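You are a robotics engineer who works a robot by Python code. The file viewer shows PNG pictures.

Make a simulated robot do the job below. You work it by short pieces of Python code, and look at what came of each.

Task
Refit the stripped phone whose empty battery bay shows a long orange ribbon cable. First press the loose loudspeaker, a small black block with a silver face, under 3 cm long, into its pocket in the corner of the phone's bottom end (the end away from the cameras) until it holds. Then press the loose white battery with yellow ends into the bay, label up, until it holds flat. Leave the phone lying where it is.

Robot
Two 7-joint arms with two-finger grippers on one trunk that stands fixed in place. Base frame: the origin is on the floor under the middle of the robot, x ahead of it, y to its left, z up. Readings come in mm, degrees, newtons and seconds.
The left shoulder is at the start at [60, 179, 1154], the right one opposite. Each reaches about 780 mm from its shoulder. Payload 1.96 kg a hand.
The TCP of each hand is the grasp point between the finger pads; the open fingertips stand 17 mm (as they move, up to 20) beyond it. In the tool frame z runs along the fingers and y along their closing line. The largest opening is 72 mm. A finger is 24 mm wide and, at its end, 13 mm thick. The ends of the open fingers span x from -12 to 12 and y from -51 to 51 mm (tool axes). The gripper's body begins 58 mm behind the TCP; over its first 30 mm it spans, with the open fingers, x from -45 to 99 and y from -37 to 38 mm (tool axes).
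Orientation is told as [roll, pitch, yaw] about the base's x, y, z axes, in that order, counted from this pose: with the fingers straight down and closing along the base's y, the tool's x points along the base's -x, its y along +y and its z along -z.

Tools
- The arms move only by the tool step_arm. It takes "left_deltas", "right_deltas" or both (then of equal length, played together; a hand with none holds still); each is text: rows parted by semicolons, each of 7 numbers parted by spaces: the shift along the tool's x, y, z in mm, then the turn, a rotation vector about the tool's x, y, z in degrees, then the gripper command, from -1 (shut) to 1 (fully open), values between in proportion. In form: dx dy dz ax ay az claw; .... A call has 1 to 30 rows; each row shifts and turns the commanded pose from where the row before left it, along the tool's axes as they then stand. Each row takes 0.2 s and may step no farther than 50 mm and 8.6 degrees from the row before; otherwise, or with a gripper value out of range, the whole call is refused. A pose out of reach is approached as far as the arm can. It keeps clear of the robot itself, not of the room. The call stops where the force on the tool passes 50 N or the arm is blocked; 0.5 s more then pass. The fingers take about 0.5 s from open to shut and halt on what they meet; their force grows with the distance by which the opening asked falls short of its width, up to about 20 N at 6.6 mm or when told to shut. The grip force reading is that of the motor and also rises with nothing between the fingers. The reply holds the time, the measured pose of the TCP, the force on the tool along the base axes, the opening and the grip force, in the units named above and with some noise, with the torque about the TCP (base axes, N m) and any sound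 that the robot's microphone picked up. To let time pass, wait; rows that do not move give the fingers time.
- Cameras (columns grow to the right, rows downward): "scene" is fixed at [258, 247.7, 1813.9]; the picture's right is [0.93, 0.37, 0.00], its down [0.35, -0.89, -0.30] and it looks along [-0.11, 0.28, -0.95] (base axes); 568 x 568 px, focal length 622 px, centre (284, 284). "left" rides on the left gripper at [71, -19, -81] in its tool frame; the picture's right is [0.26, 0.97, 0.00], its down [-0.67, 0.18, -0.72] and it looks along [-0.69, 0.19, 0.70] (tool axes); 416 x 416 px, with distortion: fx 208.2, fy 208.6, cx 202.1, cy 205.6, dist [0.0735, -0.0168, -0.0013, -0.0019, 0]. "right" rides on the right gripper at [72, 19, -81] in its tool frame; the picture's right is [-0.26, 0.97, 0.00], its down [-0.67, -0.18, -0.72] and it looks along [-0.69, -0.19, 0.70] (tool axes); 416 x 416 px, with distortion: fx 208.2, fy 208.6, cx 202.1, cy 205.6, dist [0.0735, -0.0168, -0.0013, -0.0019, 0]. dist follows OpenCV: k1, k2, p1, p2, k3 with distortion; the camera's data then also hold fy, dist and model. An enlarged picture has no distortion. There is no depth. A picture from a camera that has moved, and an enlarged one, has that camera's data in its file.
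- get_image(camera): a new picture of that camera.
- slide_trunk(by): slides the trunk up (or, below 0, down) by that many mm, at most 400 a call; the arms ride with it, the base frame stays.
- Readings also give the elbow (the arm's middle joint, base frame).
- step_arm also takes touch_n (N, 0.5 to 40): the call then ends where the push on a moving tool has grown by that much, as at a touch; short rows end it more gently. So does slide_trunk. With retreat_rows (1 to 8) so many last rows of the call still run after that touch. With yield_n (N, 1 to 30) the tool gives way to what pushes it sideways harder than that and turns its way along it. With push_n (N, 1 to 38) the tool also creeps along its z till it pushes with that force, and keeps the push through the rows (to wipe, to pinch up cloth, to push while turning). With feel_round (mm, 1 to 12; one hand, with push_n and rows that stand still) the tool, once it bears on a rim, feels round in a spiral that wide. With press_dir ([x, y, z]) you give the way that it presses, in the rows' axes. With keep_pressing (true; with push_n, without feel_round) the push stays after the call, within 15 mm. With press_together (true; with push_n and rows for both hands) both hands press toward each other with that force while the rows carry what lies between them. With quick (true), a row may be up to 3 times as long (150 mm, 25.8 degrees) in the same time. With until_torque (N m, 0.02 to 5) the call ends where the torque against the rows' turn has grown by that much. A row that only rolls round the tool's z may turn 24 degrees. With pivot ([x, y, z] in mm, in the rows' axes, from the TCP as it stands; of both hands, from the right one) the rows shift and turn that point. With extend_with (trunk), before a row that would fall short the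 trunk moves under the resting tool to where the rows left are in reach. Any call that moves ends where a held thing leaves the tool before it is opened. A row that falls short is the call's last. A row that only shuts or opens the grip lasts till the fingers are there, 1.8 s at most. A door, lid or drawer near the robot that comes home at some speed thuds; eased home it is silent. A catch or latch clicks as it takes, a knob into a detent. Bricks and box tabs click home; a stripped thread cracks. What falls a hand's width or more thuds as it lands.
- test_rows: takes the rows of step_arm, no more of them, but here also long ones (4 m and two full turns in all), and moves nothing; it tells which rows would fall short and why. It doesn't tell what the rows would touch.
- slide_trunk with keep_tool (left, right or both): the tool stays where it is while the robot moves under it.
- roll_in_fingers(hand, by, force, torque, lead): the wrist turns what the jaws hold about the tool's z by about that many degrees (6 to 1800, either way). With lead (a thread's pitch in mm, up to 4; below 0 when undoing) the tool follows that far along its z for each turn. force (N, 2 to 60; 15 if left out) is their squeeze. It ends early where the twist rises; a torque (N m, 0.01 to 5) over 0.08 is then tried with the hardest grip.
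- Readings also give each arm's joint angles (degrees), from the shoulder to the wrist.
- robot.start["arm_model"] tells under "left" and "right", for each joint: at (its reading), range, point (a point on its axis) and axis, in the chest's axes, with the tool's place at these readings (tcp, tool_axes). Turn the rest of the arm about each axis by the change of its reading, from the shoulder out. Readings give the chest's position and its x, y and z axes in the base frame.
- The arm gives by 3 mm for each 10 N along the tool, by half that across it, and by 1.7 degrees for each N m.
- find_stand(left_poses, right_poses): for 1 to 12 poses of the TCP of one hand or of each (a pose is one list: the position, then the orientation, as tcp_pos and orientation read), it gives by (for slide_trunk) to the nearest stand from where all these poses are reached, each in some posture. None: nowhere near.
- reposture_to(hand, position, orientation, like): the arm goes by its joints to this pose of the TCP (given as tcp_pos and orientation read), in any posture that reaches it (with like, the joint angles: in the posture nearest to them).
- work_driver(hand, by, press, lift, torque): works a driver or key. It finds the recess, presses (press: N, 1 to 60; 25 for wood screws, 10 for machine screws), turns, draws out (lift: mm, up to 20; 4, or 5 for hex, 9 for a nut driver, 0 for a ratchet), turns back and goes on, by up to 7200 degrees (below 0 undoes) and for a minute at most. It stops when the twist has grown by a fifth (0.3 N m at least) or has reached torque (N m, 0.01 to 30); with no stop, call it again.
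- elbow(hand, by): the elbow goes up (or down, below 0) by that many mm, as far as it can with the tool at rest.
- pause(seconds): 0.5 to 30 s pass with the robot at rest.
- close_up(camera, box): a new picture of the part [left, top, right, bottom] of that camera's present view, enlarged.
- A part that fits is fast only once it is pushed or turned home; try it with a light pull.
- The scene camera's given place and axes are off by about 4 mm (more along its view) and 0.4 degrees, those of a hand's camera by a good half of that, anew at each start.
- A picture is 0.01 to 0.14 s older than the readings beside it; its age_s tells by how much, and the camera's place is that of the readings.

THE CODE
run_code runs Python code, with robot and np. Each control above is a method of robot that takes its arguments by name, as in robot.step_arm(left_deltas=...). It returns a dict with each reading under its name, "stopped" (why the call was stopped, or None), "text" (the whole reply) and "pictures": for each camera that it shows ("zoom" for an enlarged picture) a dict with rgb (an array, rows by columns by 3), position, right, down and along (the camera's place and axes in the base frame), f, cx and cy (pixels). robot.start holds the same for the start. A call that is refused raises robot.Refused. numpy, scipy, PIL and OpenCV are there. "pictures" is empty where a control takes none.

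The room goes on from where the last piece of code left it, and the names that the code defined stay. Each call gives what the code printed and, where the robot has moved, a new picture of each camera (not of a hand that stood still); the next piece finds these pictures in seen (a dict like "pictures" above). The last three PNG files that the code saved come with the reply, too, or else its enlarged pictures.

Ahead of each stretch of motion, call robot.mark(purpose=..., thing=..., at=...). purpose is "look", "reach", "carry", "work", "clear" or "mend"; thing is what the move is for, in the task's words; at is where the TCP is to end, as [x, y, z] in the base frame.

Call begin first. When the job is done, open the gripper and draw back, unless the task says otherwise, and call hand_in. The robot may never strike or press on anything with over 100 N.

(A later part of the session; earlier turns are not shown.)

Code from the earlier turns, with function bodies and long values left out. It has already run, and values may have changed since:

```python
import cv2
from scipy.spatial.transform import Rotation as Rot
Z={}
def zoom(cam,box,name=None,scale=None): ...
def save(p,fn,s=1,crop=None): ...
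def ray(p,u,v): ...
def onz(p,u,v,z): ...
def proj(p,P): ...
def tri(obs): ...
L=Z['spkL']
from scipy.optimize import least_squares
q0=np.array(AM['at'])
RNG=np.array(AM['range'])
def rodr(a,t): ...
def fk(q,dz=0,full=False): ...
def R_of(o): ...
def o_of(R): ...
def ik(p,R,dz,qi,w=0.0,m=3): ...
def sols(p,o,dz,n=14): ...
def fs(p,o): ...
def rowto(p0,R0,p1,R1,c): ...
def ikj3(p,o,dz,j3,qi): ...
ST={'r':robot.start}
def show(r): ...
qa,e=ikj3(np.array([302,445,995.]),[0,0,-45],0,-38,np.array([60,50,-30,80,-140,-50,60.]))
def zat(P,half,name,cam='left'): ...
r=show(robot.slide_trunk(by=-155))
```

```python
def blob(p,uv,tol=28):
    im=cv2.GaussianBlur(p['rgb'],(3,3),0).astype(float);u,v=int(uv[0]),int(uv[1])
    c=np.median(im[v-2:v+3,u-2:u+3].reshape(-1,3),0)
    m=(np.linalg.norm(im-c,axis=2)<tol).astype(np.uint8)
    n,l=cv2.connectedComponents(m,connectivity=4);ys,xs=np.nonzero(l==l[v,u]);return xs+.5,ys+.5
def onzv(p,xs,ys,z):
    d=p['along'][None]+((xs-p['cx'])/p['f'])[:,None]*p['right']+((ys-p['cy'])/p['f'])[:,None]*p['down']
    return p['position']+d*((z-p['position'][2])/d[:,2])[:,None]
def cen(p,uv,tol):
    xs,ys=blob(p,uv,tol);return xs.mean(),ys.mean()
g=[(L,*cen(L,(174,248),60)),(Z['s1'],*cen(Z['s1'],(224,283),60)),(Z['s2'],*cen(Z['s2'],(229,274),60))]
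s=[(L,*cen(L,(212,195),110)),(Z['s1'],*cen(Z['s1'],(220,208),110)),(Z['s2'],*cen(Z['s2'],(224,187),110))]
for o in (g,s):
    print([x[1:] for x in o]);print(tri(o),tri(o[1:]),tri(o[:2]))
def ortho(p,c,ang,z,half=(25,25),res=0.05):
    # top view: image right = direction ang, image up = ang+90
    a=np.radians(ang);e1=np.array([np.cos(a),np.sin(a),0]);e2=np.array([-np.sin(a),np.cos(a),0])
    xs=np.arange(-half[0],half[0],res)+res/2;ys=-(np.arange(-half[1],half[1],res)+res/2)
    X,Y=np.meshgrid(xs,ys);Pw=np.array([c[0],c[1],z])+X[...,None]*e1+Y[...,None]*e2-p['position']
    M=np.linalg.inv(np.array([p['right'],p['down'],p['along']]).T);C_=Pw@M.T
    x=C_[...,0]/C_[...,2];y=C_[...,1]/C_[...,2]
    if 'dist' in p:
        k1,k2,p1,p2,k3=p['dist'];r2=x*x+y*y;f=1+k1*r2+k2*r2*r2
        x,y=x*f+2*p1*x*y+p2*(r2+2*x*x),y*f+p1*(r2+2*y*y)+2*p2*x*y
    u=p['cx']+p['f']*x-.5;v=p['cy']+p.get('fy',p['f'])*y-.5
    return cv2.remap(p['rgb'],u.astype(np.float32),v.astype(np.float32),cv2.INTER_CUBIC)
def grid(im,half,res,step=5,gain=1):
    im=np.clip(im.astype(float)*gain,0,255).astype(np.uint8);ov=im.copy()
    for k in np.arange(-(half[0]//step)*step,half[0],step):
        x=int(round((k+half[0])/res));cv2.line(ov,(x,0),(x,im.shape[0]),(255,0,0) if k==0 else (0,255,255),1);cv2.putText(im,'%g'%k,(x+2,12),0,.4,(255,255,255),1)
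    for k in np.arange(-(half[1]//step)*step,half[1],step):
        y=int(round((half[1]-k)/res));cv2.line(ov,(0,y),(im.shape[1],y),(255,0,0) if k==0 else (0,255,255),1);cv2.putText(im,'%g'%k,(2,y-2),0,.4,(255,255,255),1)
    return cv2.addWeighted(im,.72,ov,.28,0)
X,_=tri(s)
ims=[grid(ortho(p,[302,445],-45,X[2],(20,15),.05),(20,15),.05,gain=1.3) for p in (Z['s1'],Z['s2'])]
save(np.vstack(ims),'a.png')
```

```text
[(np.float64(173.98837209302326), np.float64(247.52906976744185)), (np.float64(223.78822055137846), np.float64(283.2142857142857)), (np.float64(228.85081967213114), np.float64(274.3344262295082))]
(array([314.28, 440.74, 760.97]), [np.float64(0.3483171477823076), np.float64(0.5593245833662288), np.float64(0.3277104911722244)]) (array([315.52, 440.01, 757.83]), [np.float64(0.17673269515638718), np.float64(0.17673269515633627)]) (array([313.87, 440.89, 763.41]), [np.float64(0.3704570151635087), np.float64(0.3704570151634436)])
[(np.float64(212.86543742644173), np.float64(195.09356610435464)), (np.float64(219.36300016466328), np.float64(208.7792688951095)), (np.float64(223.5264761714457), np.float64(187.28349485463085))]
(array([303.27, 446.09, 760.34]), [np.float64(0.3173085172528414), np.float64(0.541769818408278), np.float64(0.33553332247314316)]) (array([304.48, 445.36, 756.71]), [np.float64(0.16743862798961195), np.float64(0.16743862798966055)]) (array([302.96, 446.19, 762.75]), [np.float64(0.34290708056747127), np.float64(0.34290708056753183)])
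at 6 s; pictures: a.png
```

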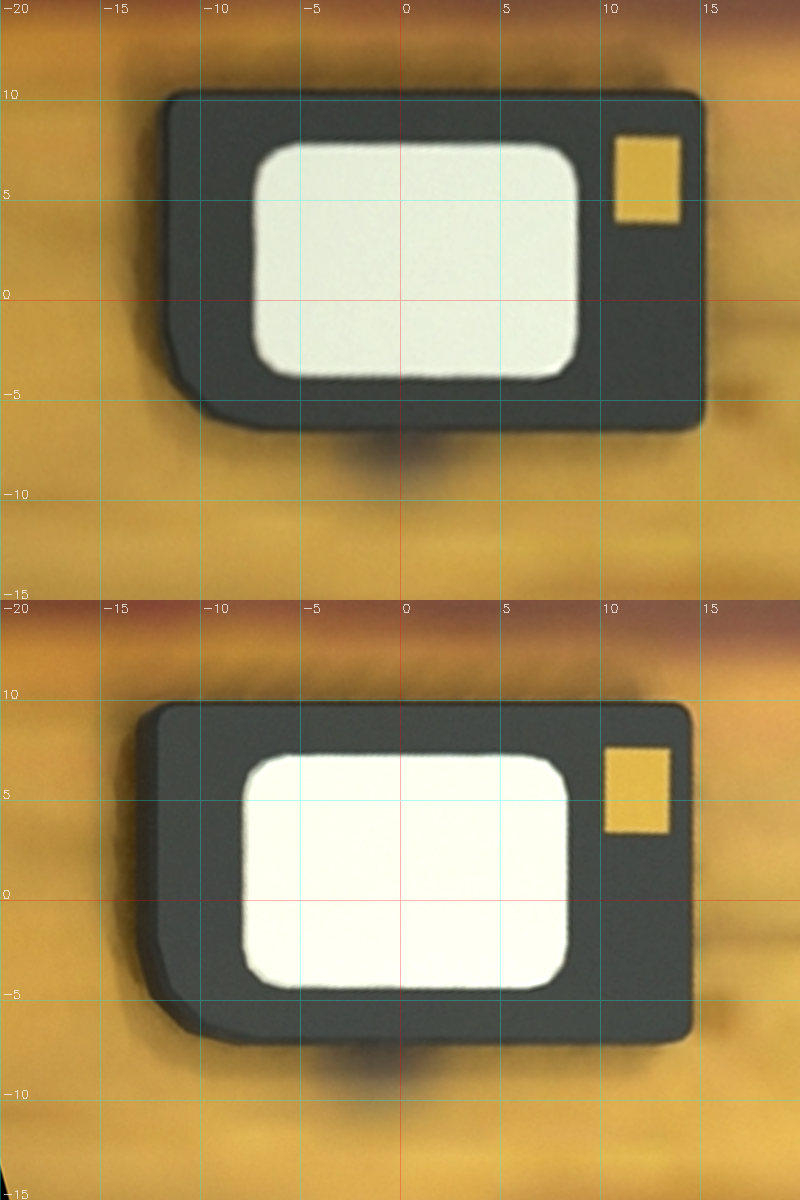

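```python
def cur():
    r=ST['r'];return np.array(r['left_tcp_pos'],float),R_of(r['left_orientation'])
def claw(w): return float(np.clip(w/36-1,-1,1))
def seg(p0,R0,p1,R1,w0,w1=None,mm=30,deg=7.5,n=None,ease=False):
    p1=np.array(p1,float);rv=Rot.from_matrix(R0.T@R1).as_rotvec()
    if n is None: n=max(1,int(np.ceil(max(np.linalg.norm(p1-p0)/mm,np.degrees(np.linalg.norm(rv))/deg))))
    if w1 is None: w1=w0
    out=[]
    for i in range(1,n+1):
        s=i/n
        if ease: s=.5-.5*np.cos(np.pi*s)
        out.append((p0+(p1-p0)*s,R0@Rot.from_rotvec(rv*s).as_matrix(),w0+(w1-w0)*i/n))
    return out
def rows(ps,start=None):
    p,R=start or cur();o=[]
    for p1,R1,w in ps:
        o.append(rowto(p,R,p1,R1,claw(w)));p,R=np.array(p1),R1
    return '; '.join(o)
def run(ps,**k): return show(robot.step_arm(left_deltas=rows(ps),**k))
def go(p1,o,w,n=None,mm=30,ease=False,**k):
    p,R=cur();R1=R if o is None else (R_of(o) if np.ndim(o)==1 else o)
    return run(seg(p,R,p1,R1,w,n=n,mm=mm,ease=ease),**k)
robot.mark(purpose='reach',thing='loudspeaker',at=[304.5,444.2,778])
r=go([304.5,444.2,791],[0,0,-45],30,n=5,ease=True)
save(zat([304,445,760],50,'s3'),'a.png',2)
save(grid(ortho(Z['s3'],cur()[0],-45,760,(25,25),.05),(25,25),.05,gain=1.3),'b.png')
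```

```text
t 7.9 stop None p [303.7, 444.3, 789.9] o [-0.2, -0.1, -45.0] F [-0.2, 0.5, -0.6] M [0.03, 0.03, -0.03] w 30.1 g 0.0 q [11.3, 35.5, -40.8, 118.3, -143.3, -39.7, 58.6]
    ["left joints allow a turn about the tool's z of: [240.0, -130.0]"]
at 8 s; pictures: scene, left, a.png, b.png
```

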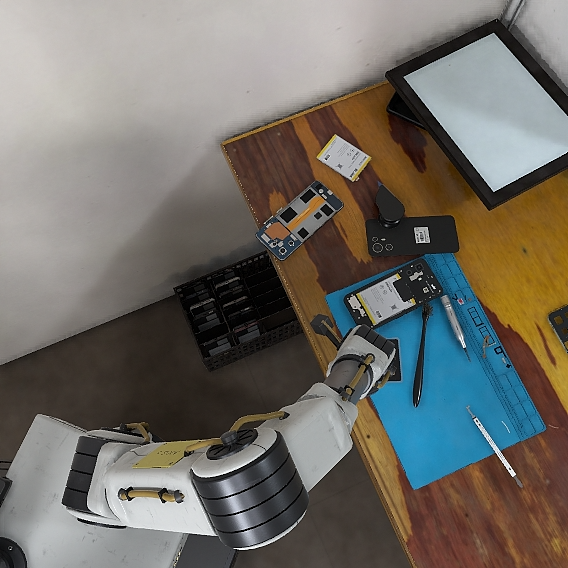

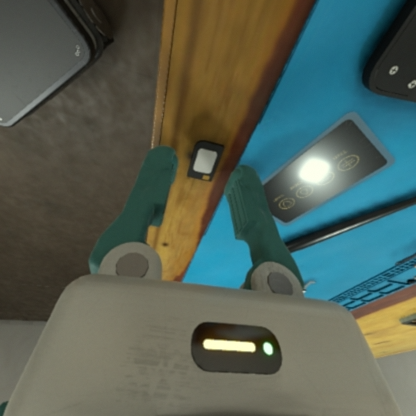

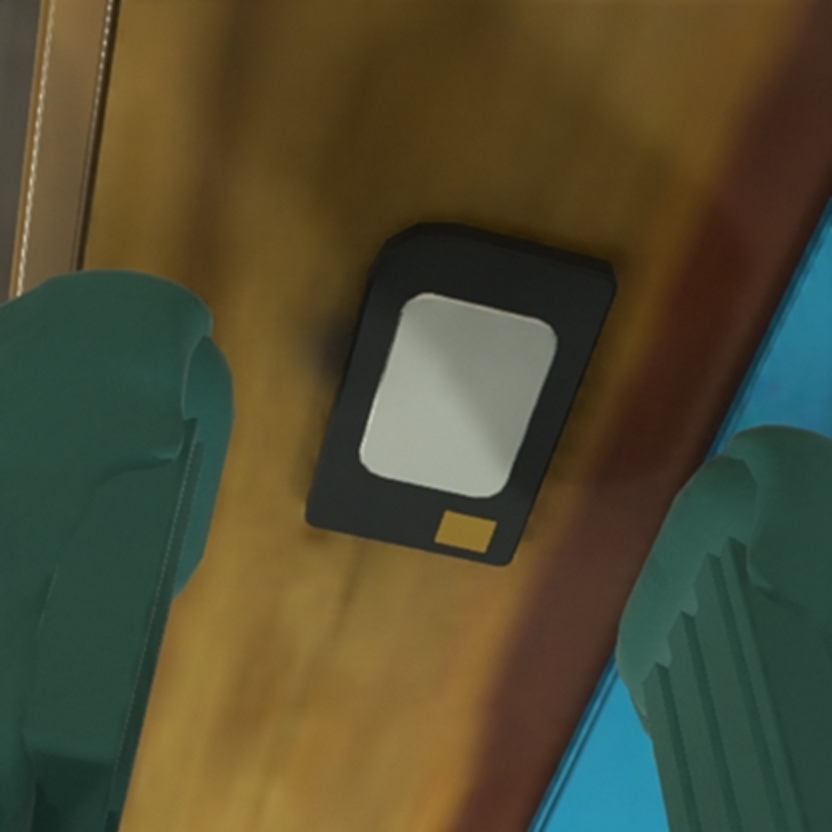

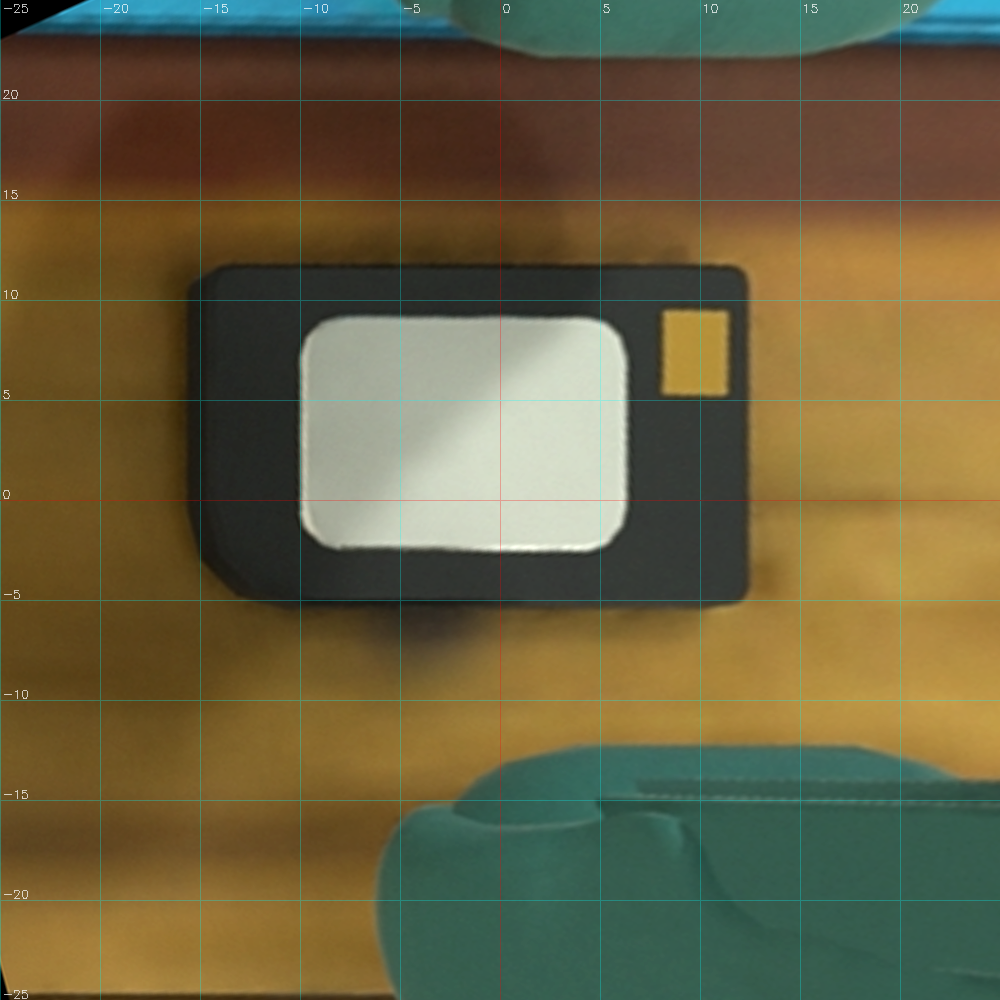

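```python
for n in ('s1','s2','s3'):
    p=Z[n];R=R_of(p['o']);print(n,R.T@(p['position']-p['tcp']),(R.T@np.array([p['right'],p['down'],p['along']]).T).T.round(4).tolist(),p['age_s'])
r=robot.get_image(camera='left');print(r.keys(),r['text'])
for i in range(3):
    p=robot.get_image(camera='left')['pictures']['left'];print(p['position'],p['along'].tolist())
g.append((Z['s3'],*cen(Z['s3'],(232,266),50)))
print(tri(g),tri(g[1:]),tri(g[2:]))
print([onz(*x,760) for x in g])
```

```text
s1 [ 72.52 -18.94 -81.1 ] [[0.262, 0.9651, 0.0006], [-0.6738, 0.1833, -0.7157], [-0.6909, 0.1871, 0.6984]] 0.026
s2 [ 72.23 -19.93 -80.1 ] [[0.2622, 0.965, 0.0011], [-0.6735, 0.1838, -0.7159], [-0.6911, 0.187, 0.6982]] 0.035
s3 [ 72.34 -17.18 -79.77] [[0.2604, 0.9654, 0.0017], [-0.6748, 0.1832, -0.7149], [-0.6905, 0.185, 0.6993]] 0.033
dict_keys(['stopped', 'text', 'taken', 'pictures']) taken
[240.5 483.6 869.6] [0.6182, -0.36, -0.6987]
[240.5 483.6 869.6] [0.6182, -0.36, -0.6987]
[240.5 483.6 869.6] [0.6182, -0.36, -0.6987]
(array([314.84, 441.15, 760.1 ]), [np.float64(0.6058693880345263), np.float64(0.697537949532995), np.float64(0.8676757844380304), np.float64(1.7295451362003311)]) (array([315.51, 440.93, 759.11]), [np.float64(0.6279245656581012), np.float64(1.0052453670166477), np.float64(1.6105266445199773)]) (array([314.83, 441.65, 760.47]), [np.float64(1.2978001467640496), np.float64(1.2978001467639986)])
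[array([314.25, 441.05, 760.  ]), array([315.08, 440.46, 760.  ]), array([314.41, 440.41, 760.  ]), array([315.81, 442.59, 760.  ])]
at 8 s; pictures: none, as the robot has not moved
```

```python
p=zoom('left',[205,125,275,195],'matedge')
save(p,'a.png',2)
p=zoom('left',[150,90,290,230],'matedge2')
save(grid(ortho(p,cur()[0],-45,757,(40,45),.08),(40,45),.08,gain=1.3),'b.png')
save(np.clip(Z['spkS']['rgb'][180:520,300:568]*1.6,0,255).astype(np.uint8),'c.png',3)
```

```text
at 8 s; pictures: a.png, b.png, c.png
```

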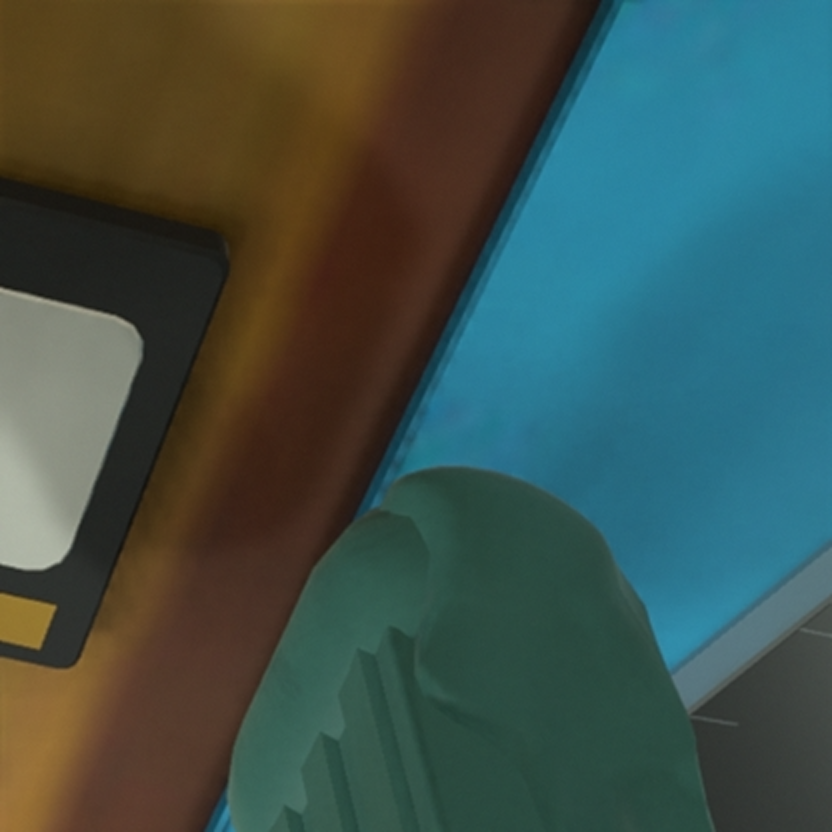

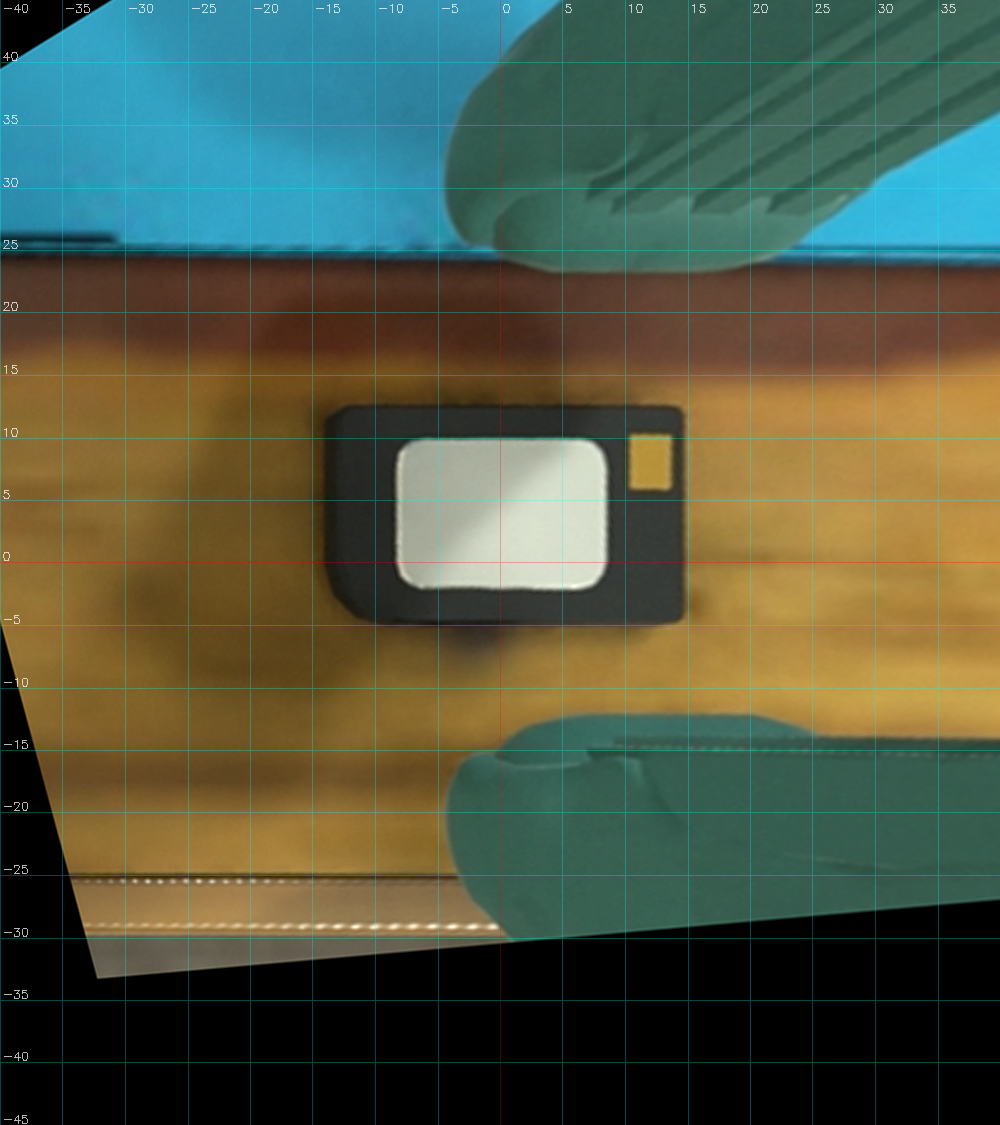

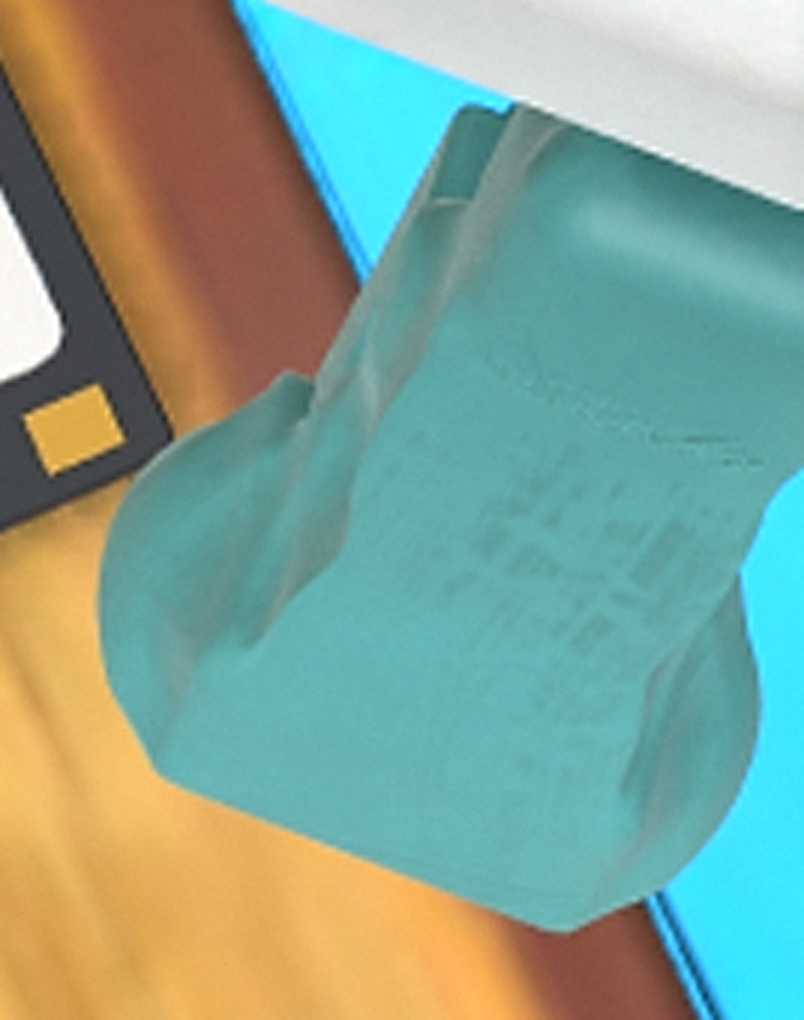

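```python
c=claw(22)
r=show(robot.step_arm(left_deltas=f'0.3 -0.5 2 0 0 0 {c}; 0 0 2 0 0 0 {c}; 0 0 2 0 0 0 {c}; 0 0 2 0 0 0 {c}; '+'; '.join([f'0 0 1 0 0 0 {c}']*11),touch_n=2.5))
print(r['text'])
def look(name,P=None,half=50,ang=None,z=760,h=(25,25),res=.05,gain=1.3):
    p,R=cur()
    if P is None: P=p+R[:,2]*19
    q=zat(P,half,name);print('cam in tool',R.T@(q['position']-p))
    if ang is None: ang=o_of(R)[2]
    save(q,'a.png',2);save(grid(ortho(q,P,ang,z,h,res),h,res,gain=gain),'b.png');return q
look('s4');
```

```text
t 10.0 stop stopped in row 8 (left hand): the force on the tool changed by as much as was asked; the commanded pose now lies on the row's line, as far along as the tool got p [302.6, 444.1, 780.7] o [0.1, -0.3, -45.1] F [-0.3, -0.6, -0.4] M [0.02, -0.01, 0.02] w 22.1 g 0.0 q [12.5, 36.6, -39.4, 118.6, -141.4, -38.0, 56.9]
    ["left joints allow a turn about the tool's z of: [240.0, -130.0]", "stopped in row 8 (left hand): the force on the tool changed by as much as was asked; the commanded pose now lies on the row's line, as far along as the tool got"]
t: 10.0
left_tcp_pos: [302.6, 444.1, 780.7]
left_orientation: [0.1, -0.3, -45.1]
left_force: [-0.3, -0.6, -0.4]
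left_moment: [0.02, -0.01, 0.02]
left_width: 22.1
left_grip_force: 0.0
left_joint angles: [12.5, 36.6, -39.4, 118.6, -141.4, -38.0, 56.9]
left_elbow: [235.6, 237.0, 1200.3]
right_tcp_pos: [464.4, 10.2, 865.9]
right_orientation: [-0.2, 0.2, 0.0]
right_force: [0.5, -1.2, 0.6]
right_moment: [-0.04, -0.02, -0.01]
right_width: 71.9
right_grip_force: 0.0
right_joint angles: [-32.8, 31.8, -9.9, 94.4, 6.4, 54.3, 20.6]
right_elbow: [207.8, -91.9, 1209.9]
left joints allow a turn about the tool's z of: [240.0, -130.0]
trunk travel left (down, up): [-544.0, 446.0]
chest position: [2.0, 2.0, 998.5]
chest axes: [[1.0, 0.0, -0.0017], [0.0, 1.0, -0.0012], [0.0017, 0.0012, 1.0]]
stopped in row 8 (left hand): the force on the tool changed by as much as was asked; the commanded pose now lies on the row's line, as far along as the tool got
cam in tool [ 73.09 -19.08 -79.22]
at 10 s; pictures: scene, left, a.png, b.png
```

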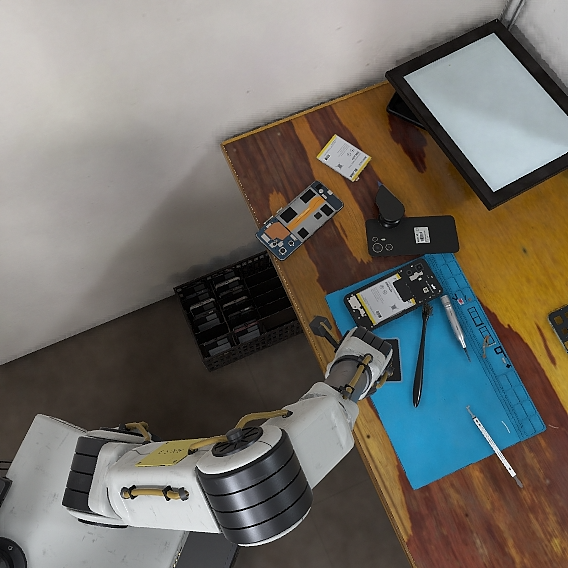

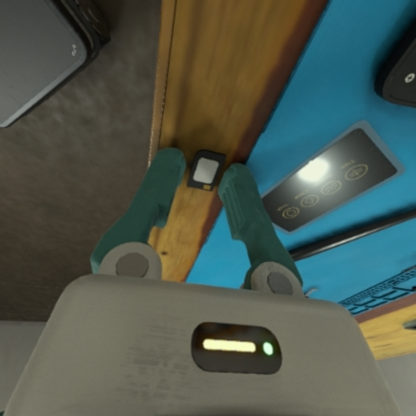

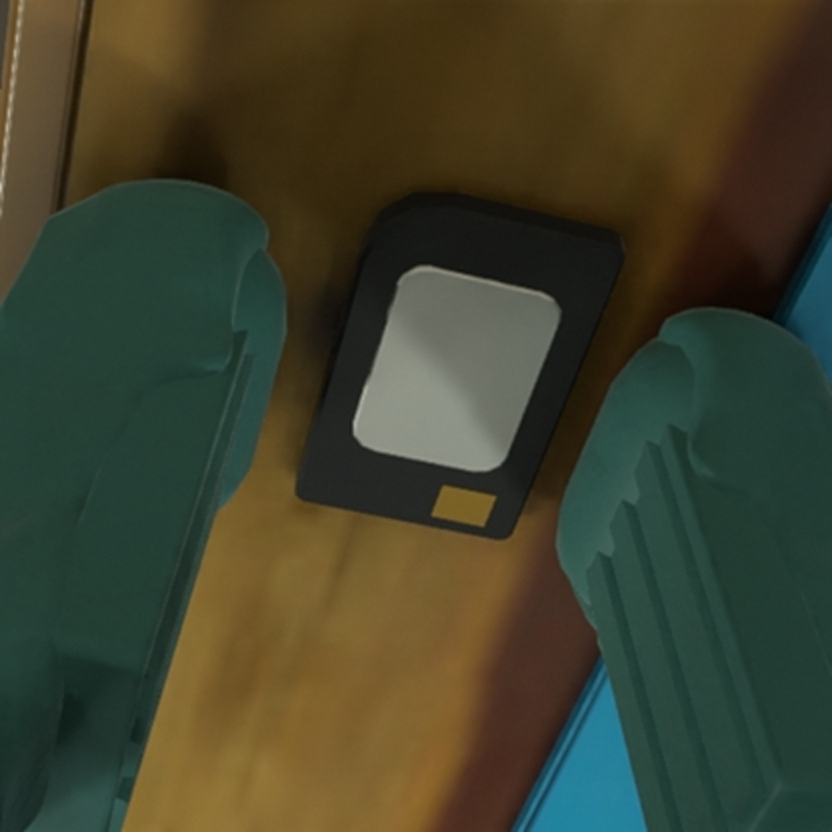

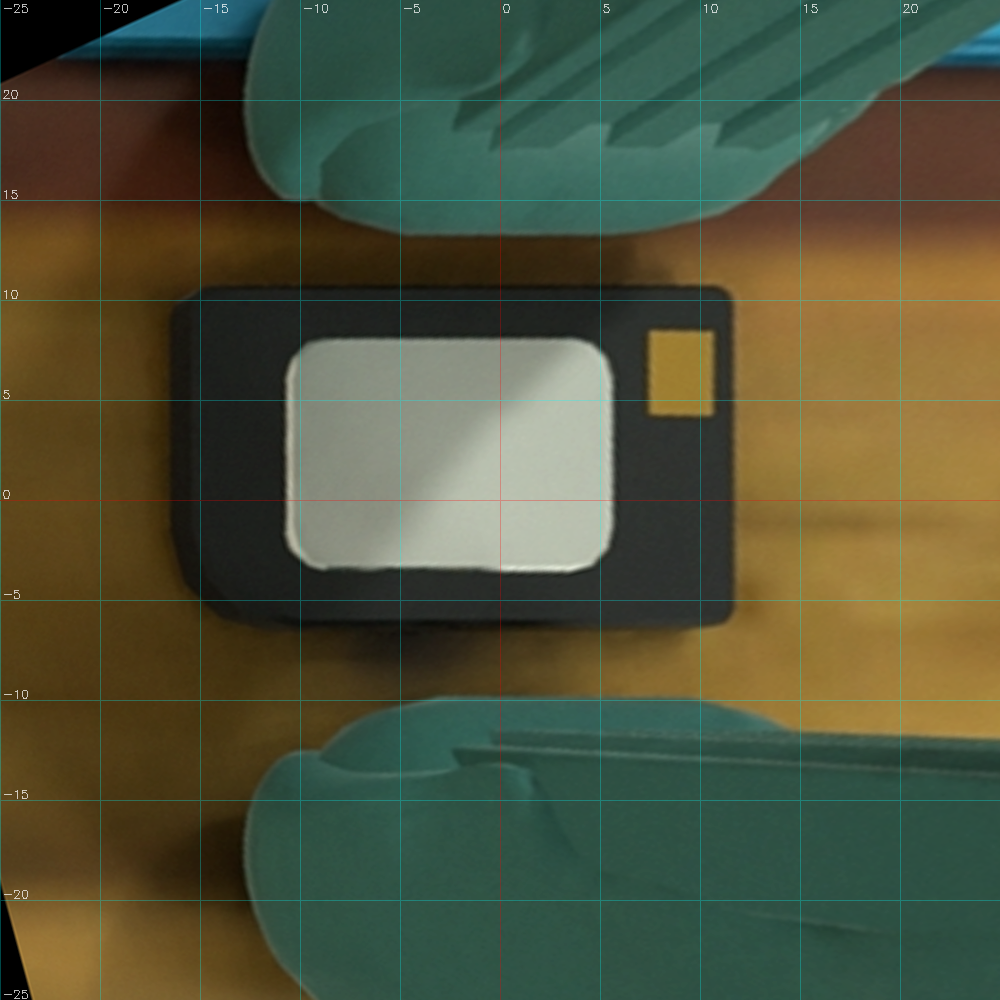

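```python
def spkfeat(p,z=760,c=(304,445),ang=-45,h=(20,15),res=.04):
    im=ortho(p,c,ang,z,h,res).astype(float)
    gold=(im[...,0]-im[...,2]);gray=im.mean(2)
    out=[]
    for seed,ch in (((-1,0),im[...,2]),((10.5,4.8),im[...,0])):
        u=int((seed[0]+h[0])/res);v=int((h[1]-seed[1])/res)
        bg=np.median(ch[int((h[1]+1)/res):int((h[1]+4)/res),int((h[0]+9.5)/res):int((h[0]+11)/res)])
        th=(np.median(ch[v-15:v+15,u-15:u+15])+bg)/2
        n,l=cv2.connectedComponents((ch>th).astype(np.uint8));ys,xs=np.nonzero(l==l[v,u])
        out.append((np.array([(xs.mean()+.5)*res-h[0],h[1]-(ys.mean()+.5)*res]),xs.std()*res,ys.std()*res))
    return out
for n in ('spkL','s1','s2','s3','s4'):
    o=spkfeat(Z[n]);print(n,Z[n]['position'][2],o[0][0],o[1][0],'d %.3f sx %.3f sy %.3f'%(np.linalg.norm(o[0][0]-o[1][0]),o[0][1],o[0][2]))
```

```text
spkL 1069.5 [-1.46  0.44] [10.05  4.48] d 12.204 sx 4.555 sy 3.295
s1 1075.6 [-0.51  0.57] [11.05  4.62] d 12.249 sx 4.565 sy 3.297
s2 921.1 [-0.97  0.05] [10.62  4.11] d 12.283 sx 4.585 sy 3.306
s3 869.6 [-1.47  2.59] [10.06  6.65] d 12.227 sx 4.601 sy 3.270
s4 859.5 [-2.71  0.68] [8.82 4.73] d 12.225 sx 4.612 sy 3.243
at 10 s; pictures: none, as the robot has not moved
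```

```python
c=claw(22)
r=show(robot.step_arm(left_deltas=f'0.2 -1.2 0 0 0 0 {c}; 0.2 -1.1 0.2 0 0 0 {c}; '+'; '.join([f'0 0 0.5 0 0 0 {c}']*12),touch_n=3))
look('s5');print(Z['s5']['position'],spkfeat(Z['s5']))
```

```text
t 11.9 stop stopped in row 7 (left hand): the force on the tool changed by as much as was asked; the commanded pose now lies on the row's line, as far along as the tool got p [301.3, 443.1, 778.7] o [0.0, -0.3, -45.1] F [0.5, 0.1, 1.3] M [-0.02, 0.01, -0.02] w 22.1 g 0.2 q [12.4, 36.5, -39.5, 119.1, -141.3, -37.7, 56.6]
    ["left joints allow a turn about the tool's z of: [240.0, -130.0]", "stopped in row 7 (left hand): the force on the tool changed by as much as was asked; the commanded pose now lies on the row's line, as far along as the tool got"]
cam in tool [ 71.32 -19.99 -80.07]
[236.5 479.8 858.4] [(array([-1.09,  0.11]), np.float64(4.603092864069831), np.float64(3.2650796241696645)), (array([10.41,  4.17]), np.float64(0.923574944287877), np.float64(1.2095039280327016))]
at 12 s; pictures: scene, a.png, b.png
```

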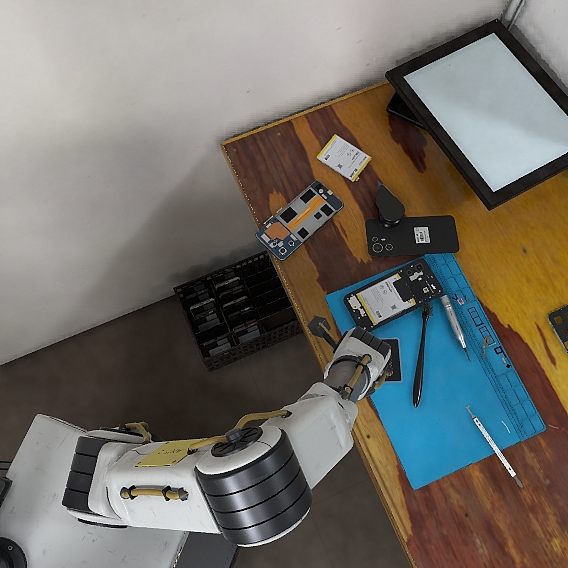

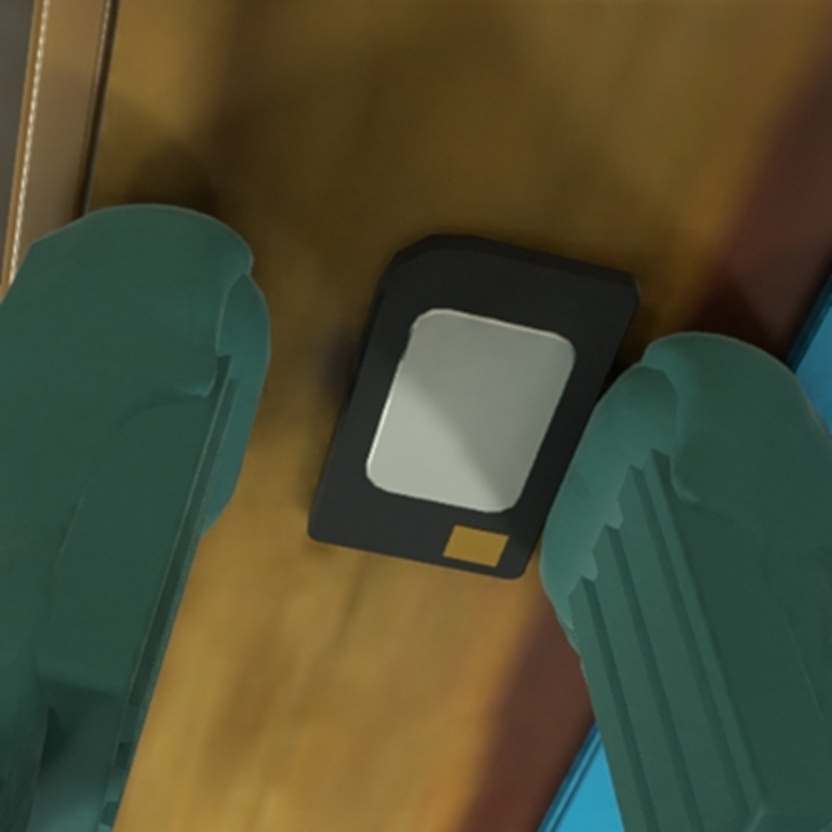

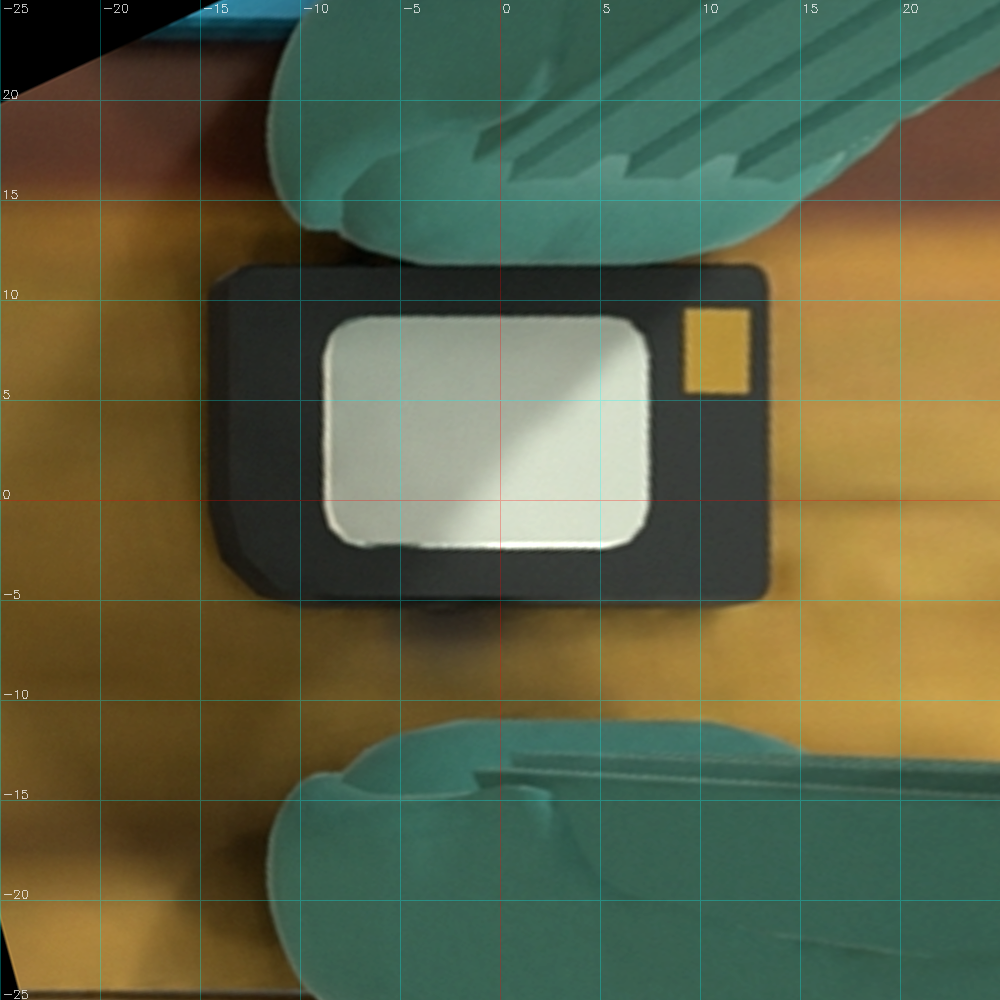

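```python
r=show(robot.step_arm(left_deltas='0 0.8 -0.4 0 0 0 -1; 0 0.6 0 0 0 0 -1; 0 0 0 0 0 0 -1; 0 0 0 0 0 0 -1'))
look('s6');
```

```text
t 13.5 stop None p [302.1, 444.2, 778.2] o [0.2, 0.1, -45.1] F [0.0, 0.3, 1.2] M [0.01, -0.04, 0.0] w 0.0 g 19.0 q [11.9, 36.7, -39.7, 118.9, -141.5, -37.6, 57.1]
    ["left joints allow a turn about the tool's z of: [240.0, -130.0]"]
cam in tool [ 71.38 -18.79 -80.54]
at 14 s; pictures: scene, left, a.png, b.png
```

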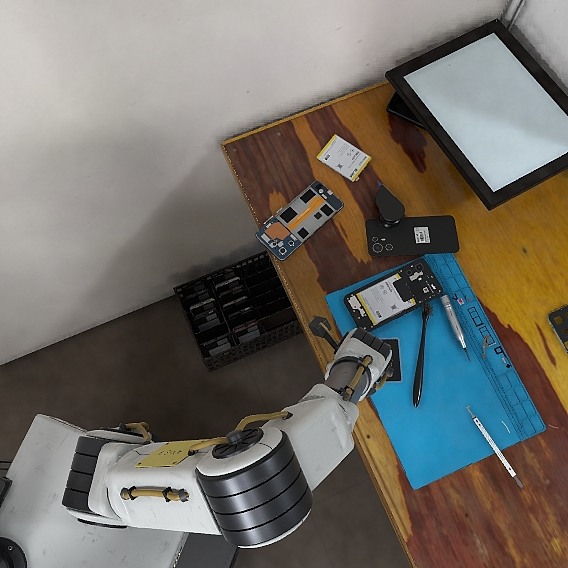

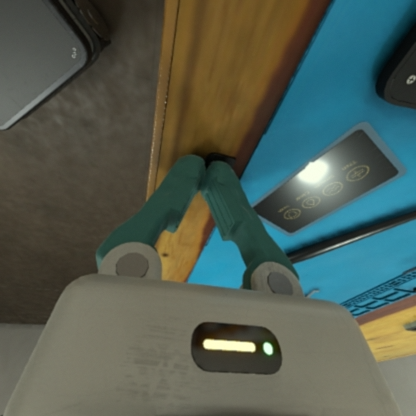

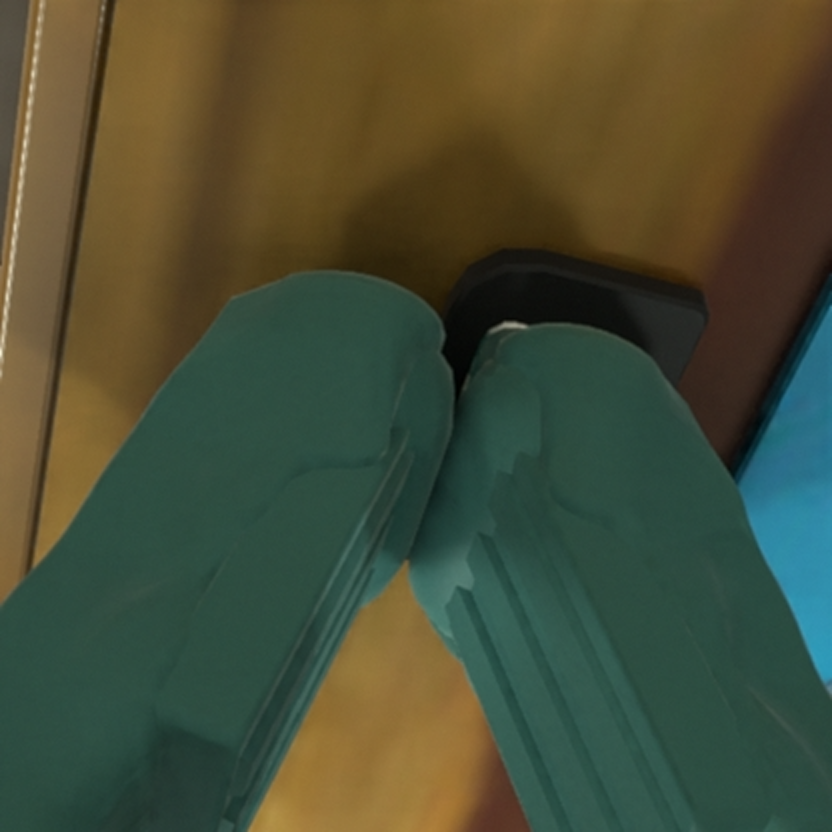

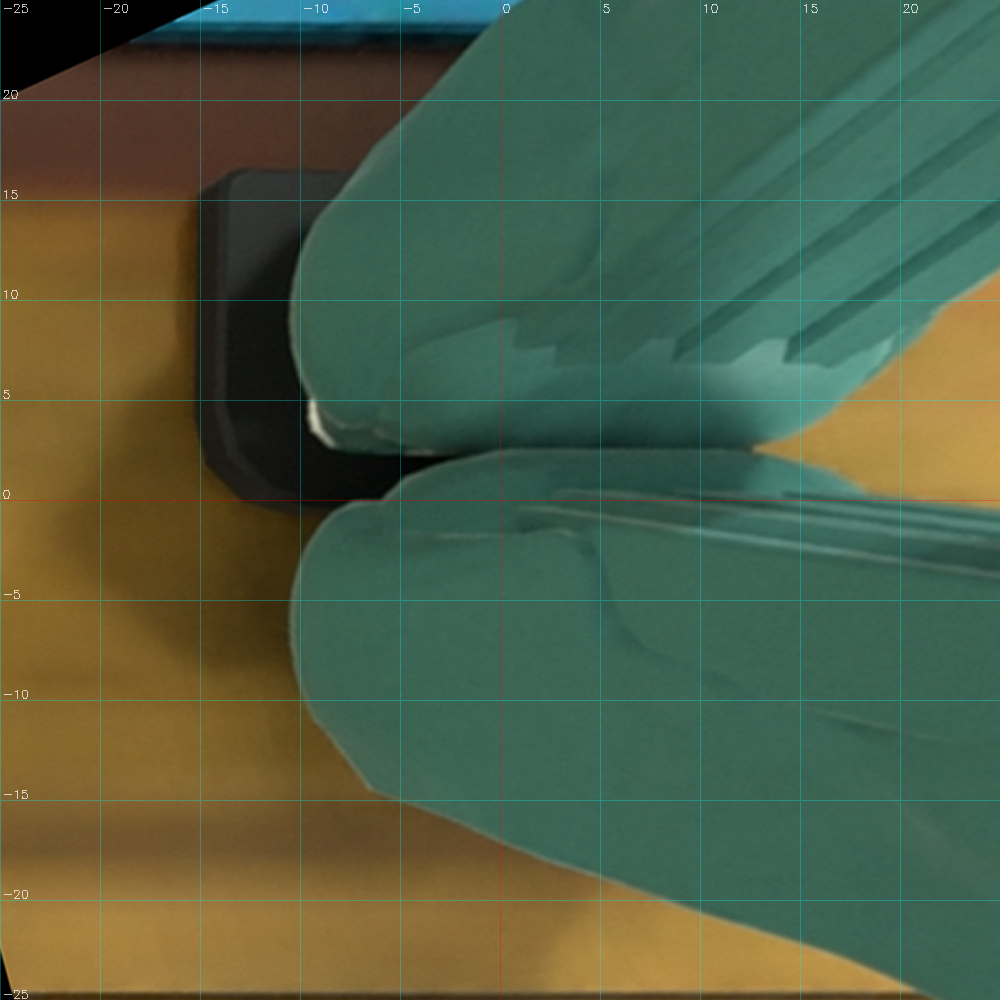

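```python
def bright(p,g=2.0): return np.clip(p['rgb'].astype(float)*g,0,255).astype(np.uint8)
pc=zoom('left',[160,135,250,225],'closed')
pw=zoom('left',[85,110,315,340],'closedw')
pr1=zoom('right',[90,160,160,230],'rf1');pr2=zoom('right',[250,125,320,195],'rf2')
save(bright(pc),'a.png',2.4);save(bright(pw,1.6),'b.png',2.4);save(np.hstack([bright(pr1),bright(pr2)]),'c.png',1.6)
```

```text
at 14 s; pictures: a.png, b.png, c.png
```

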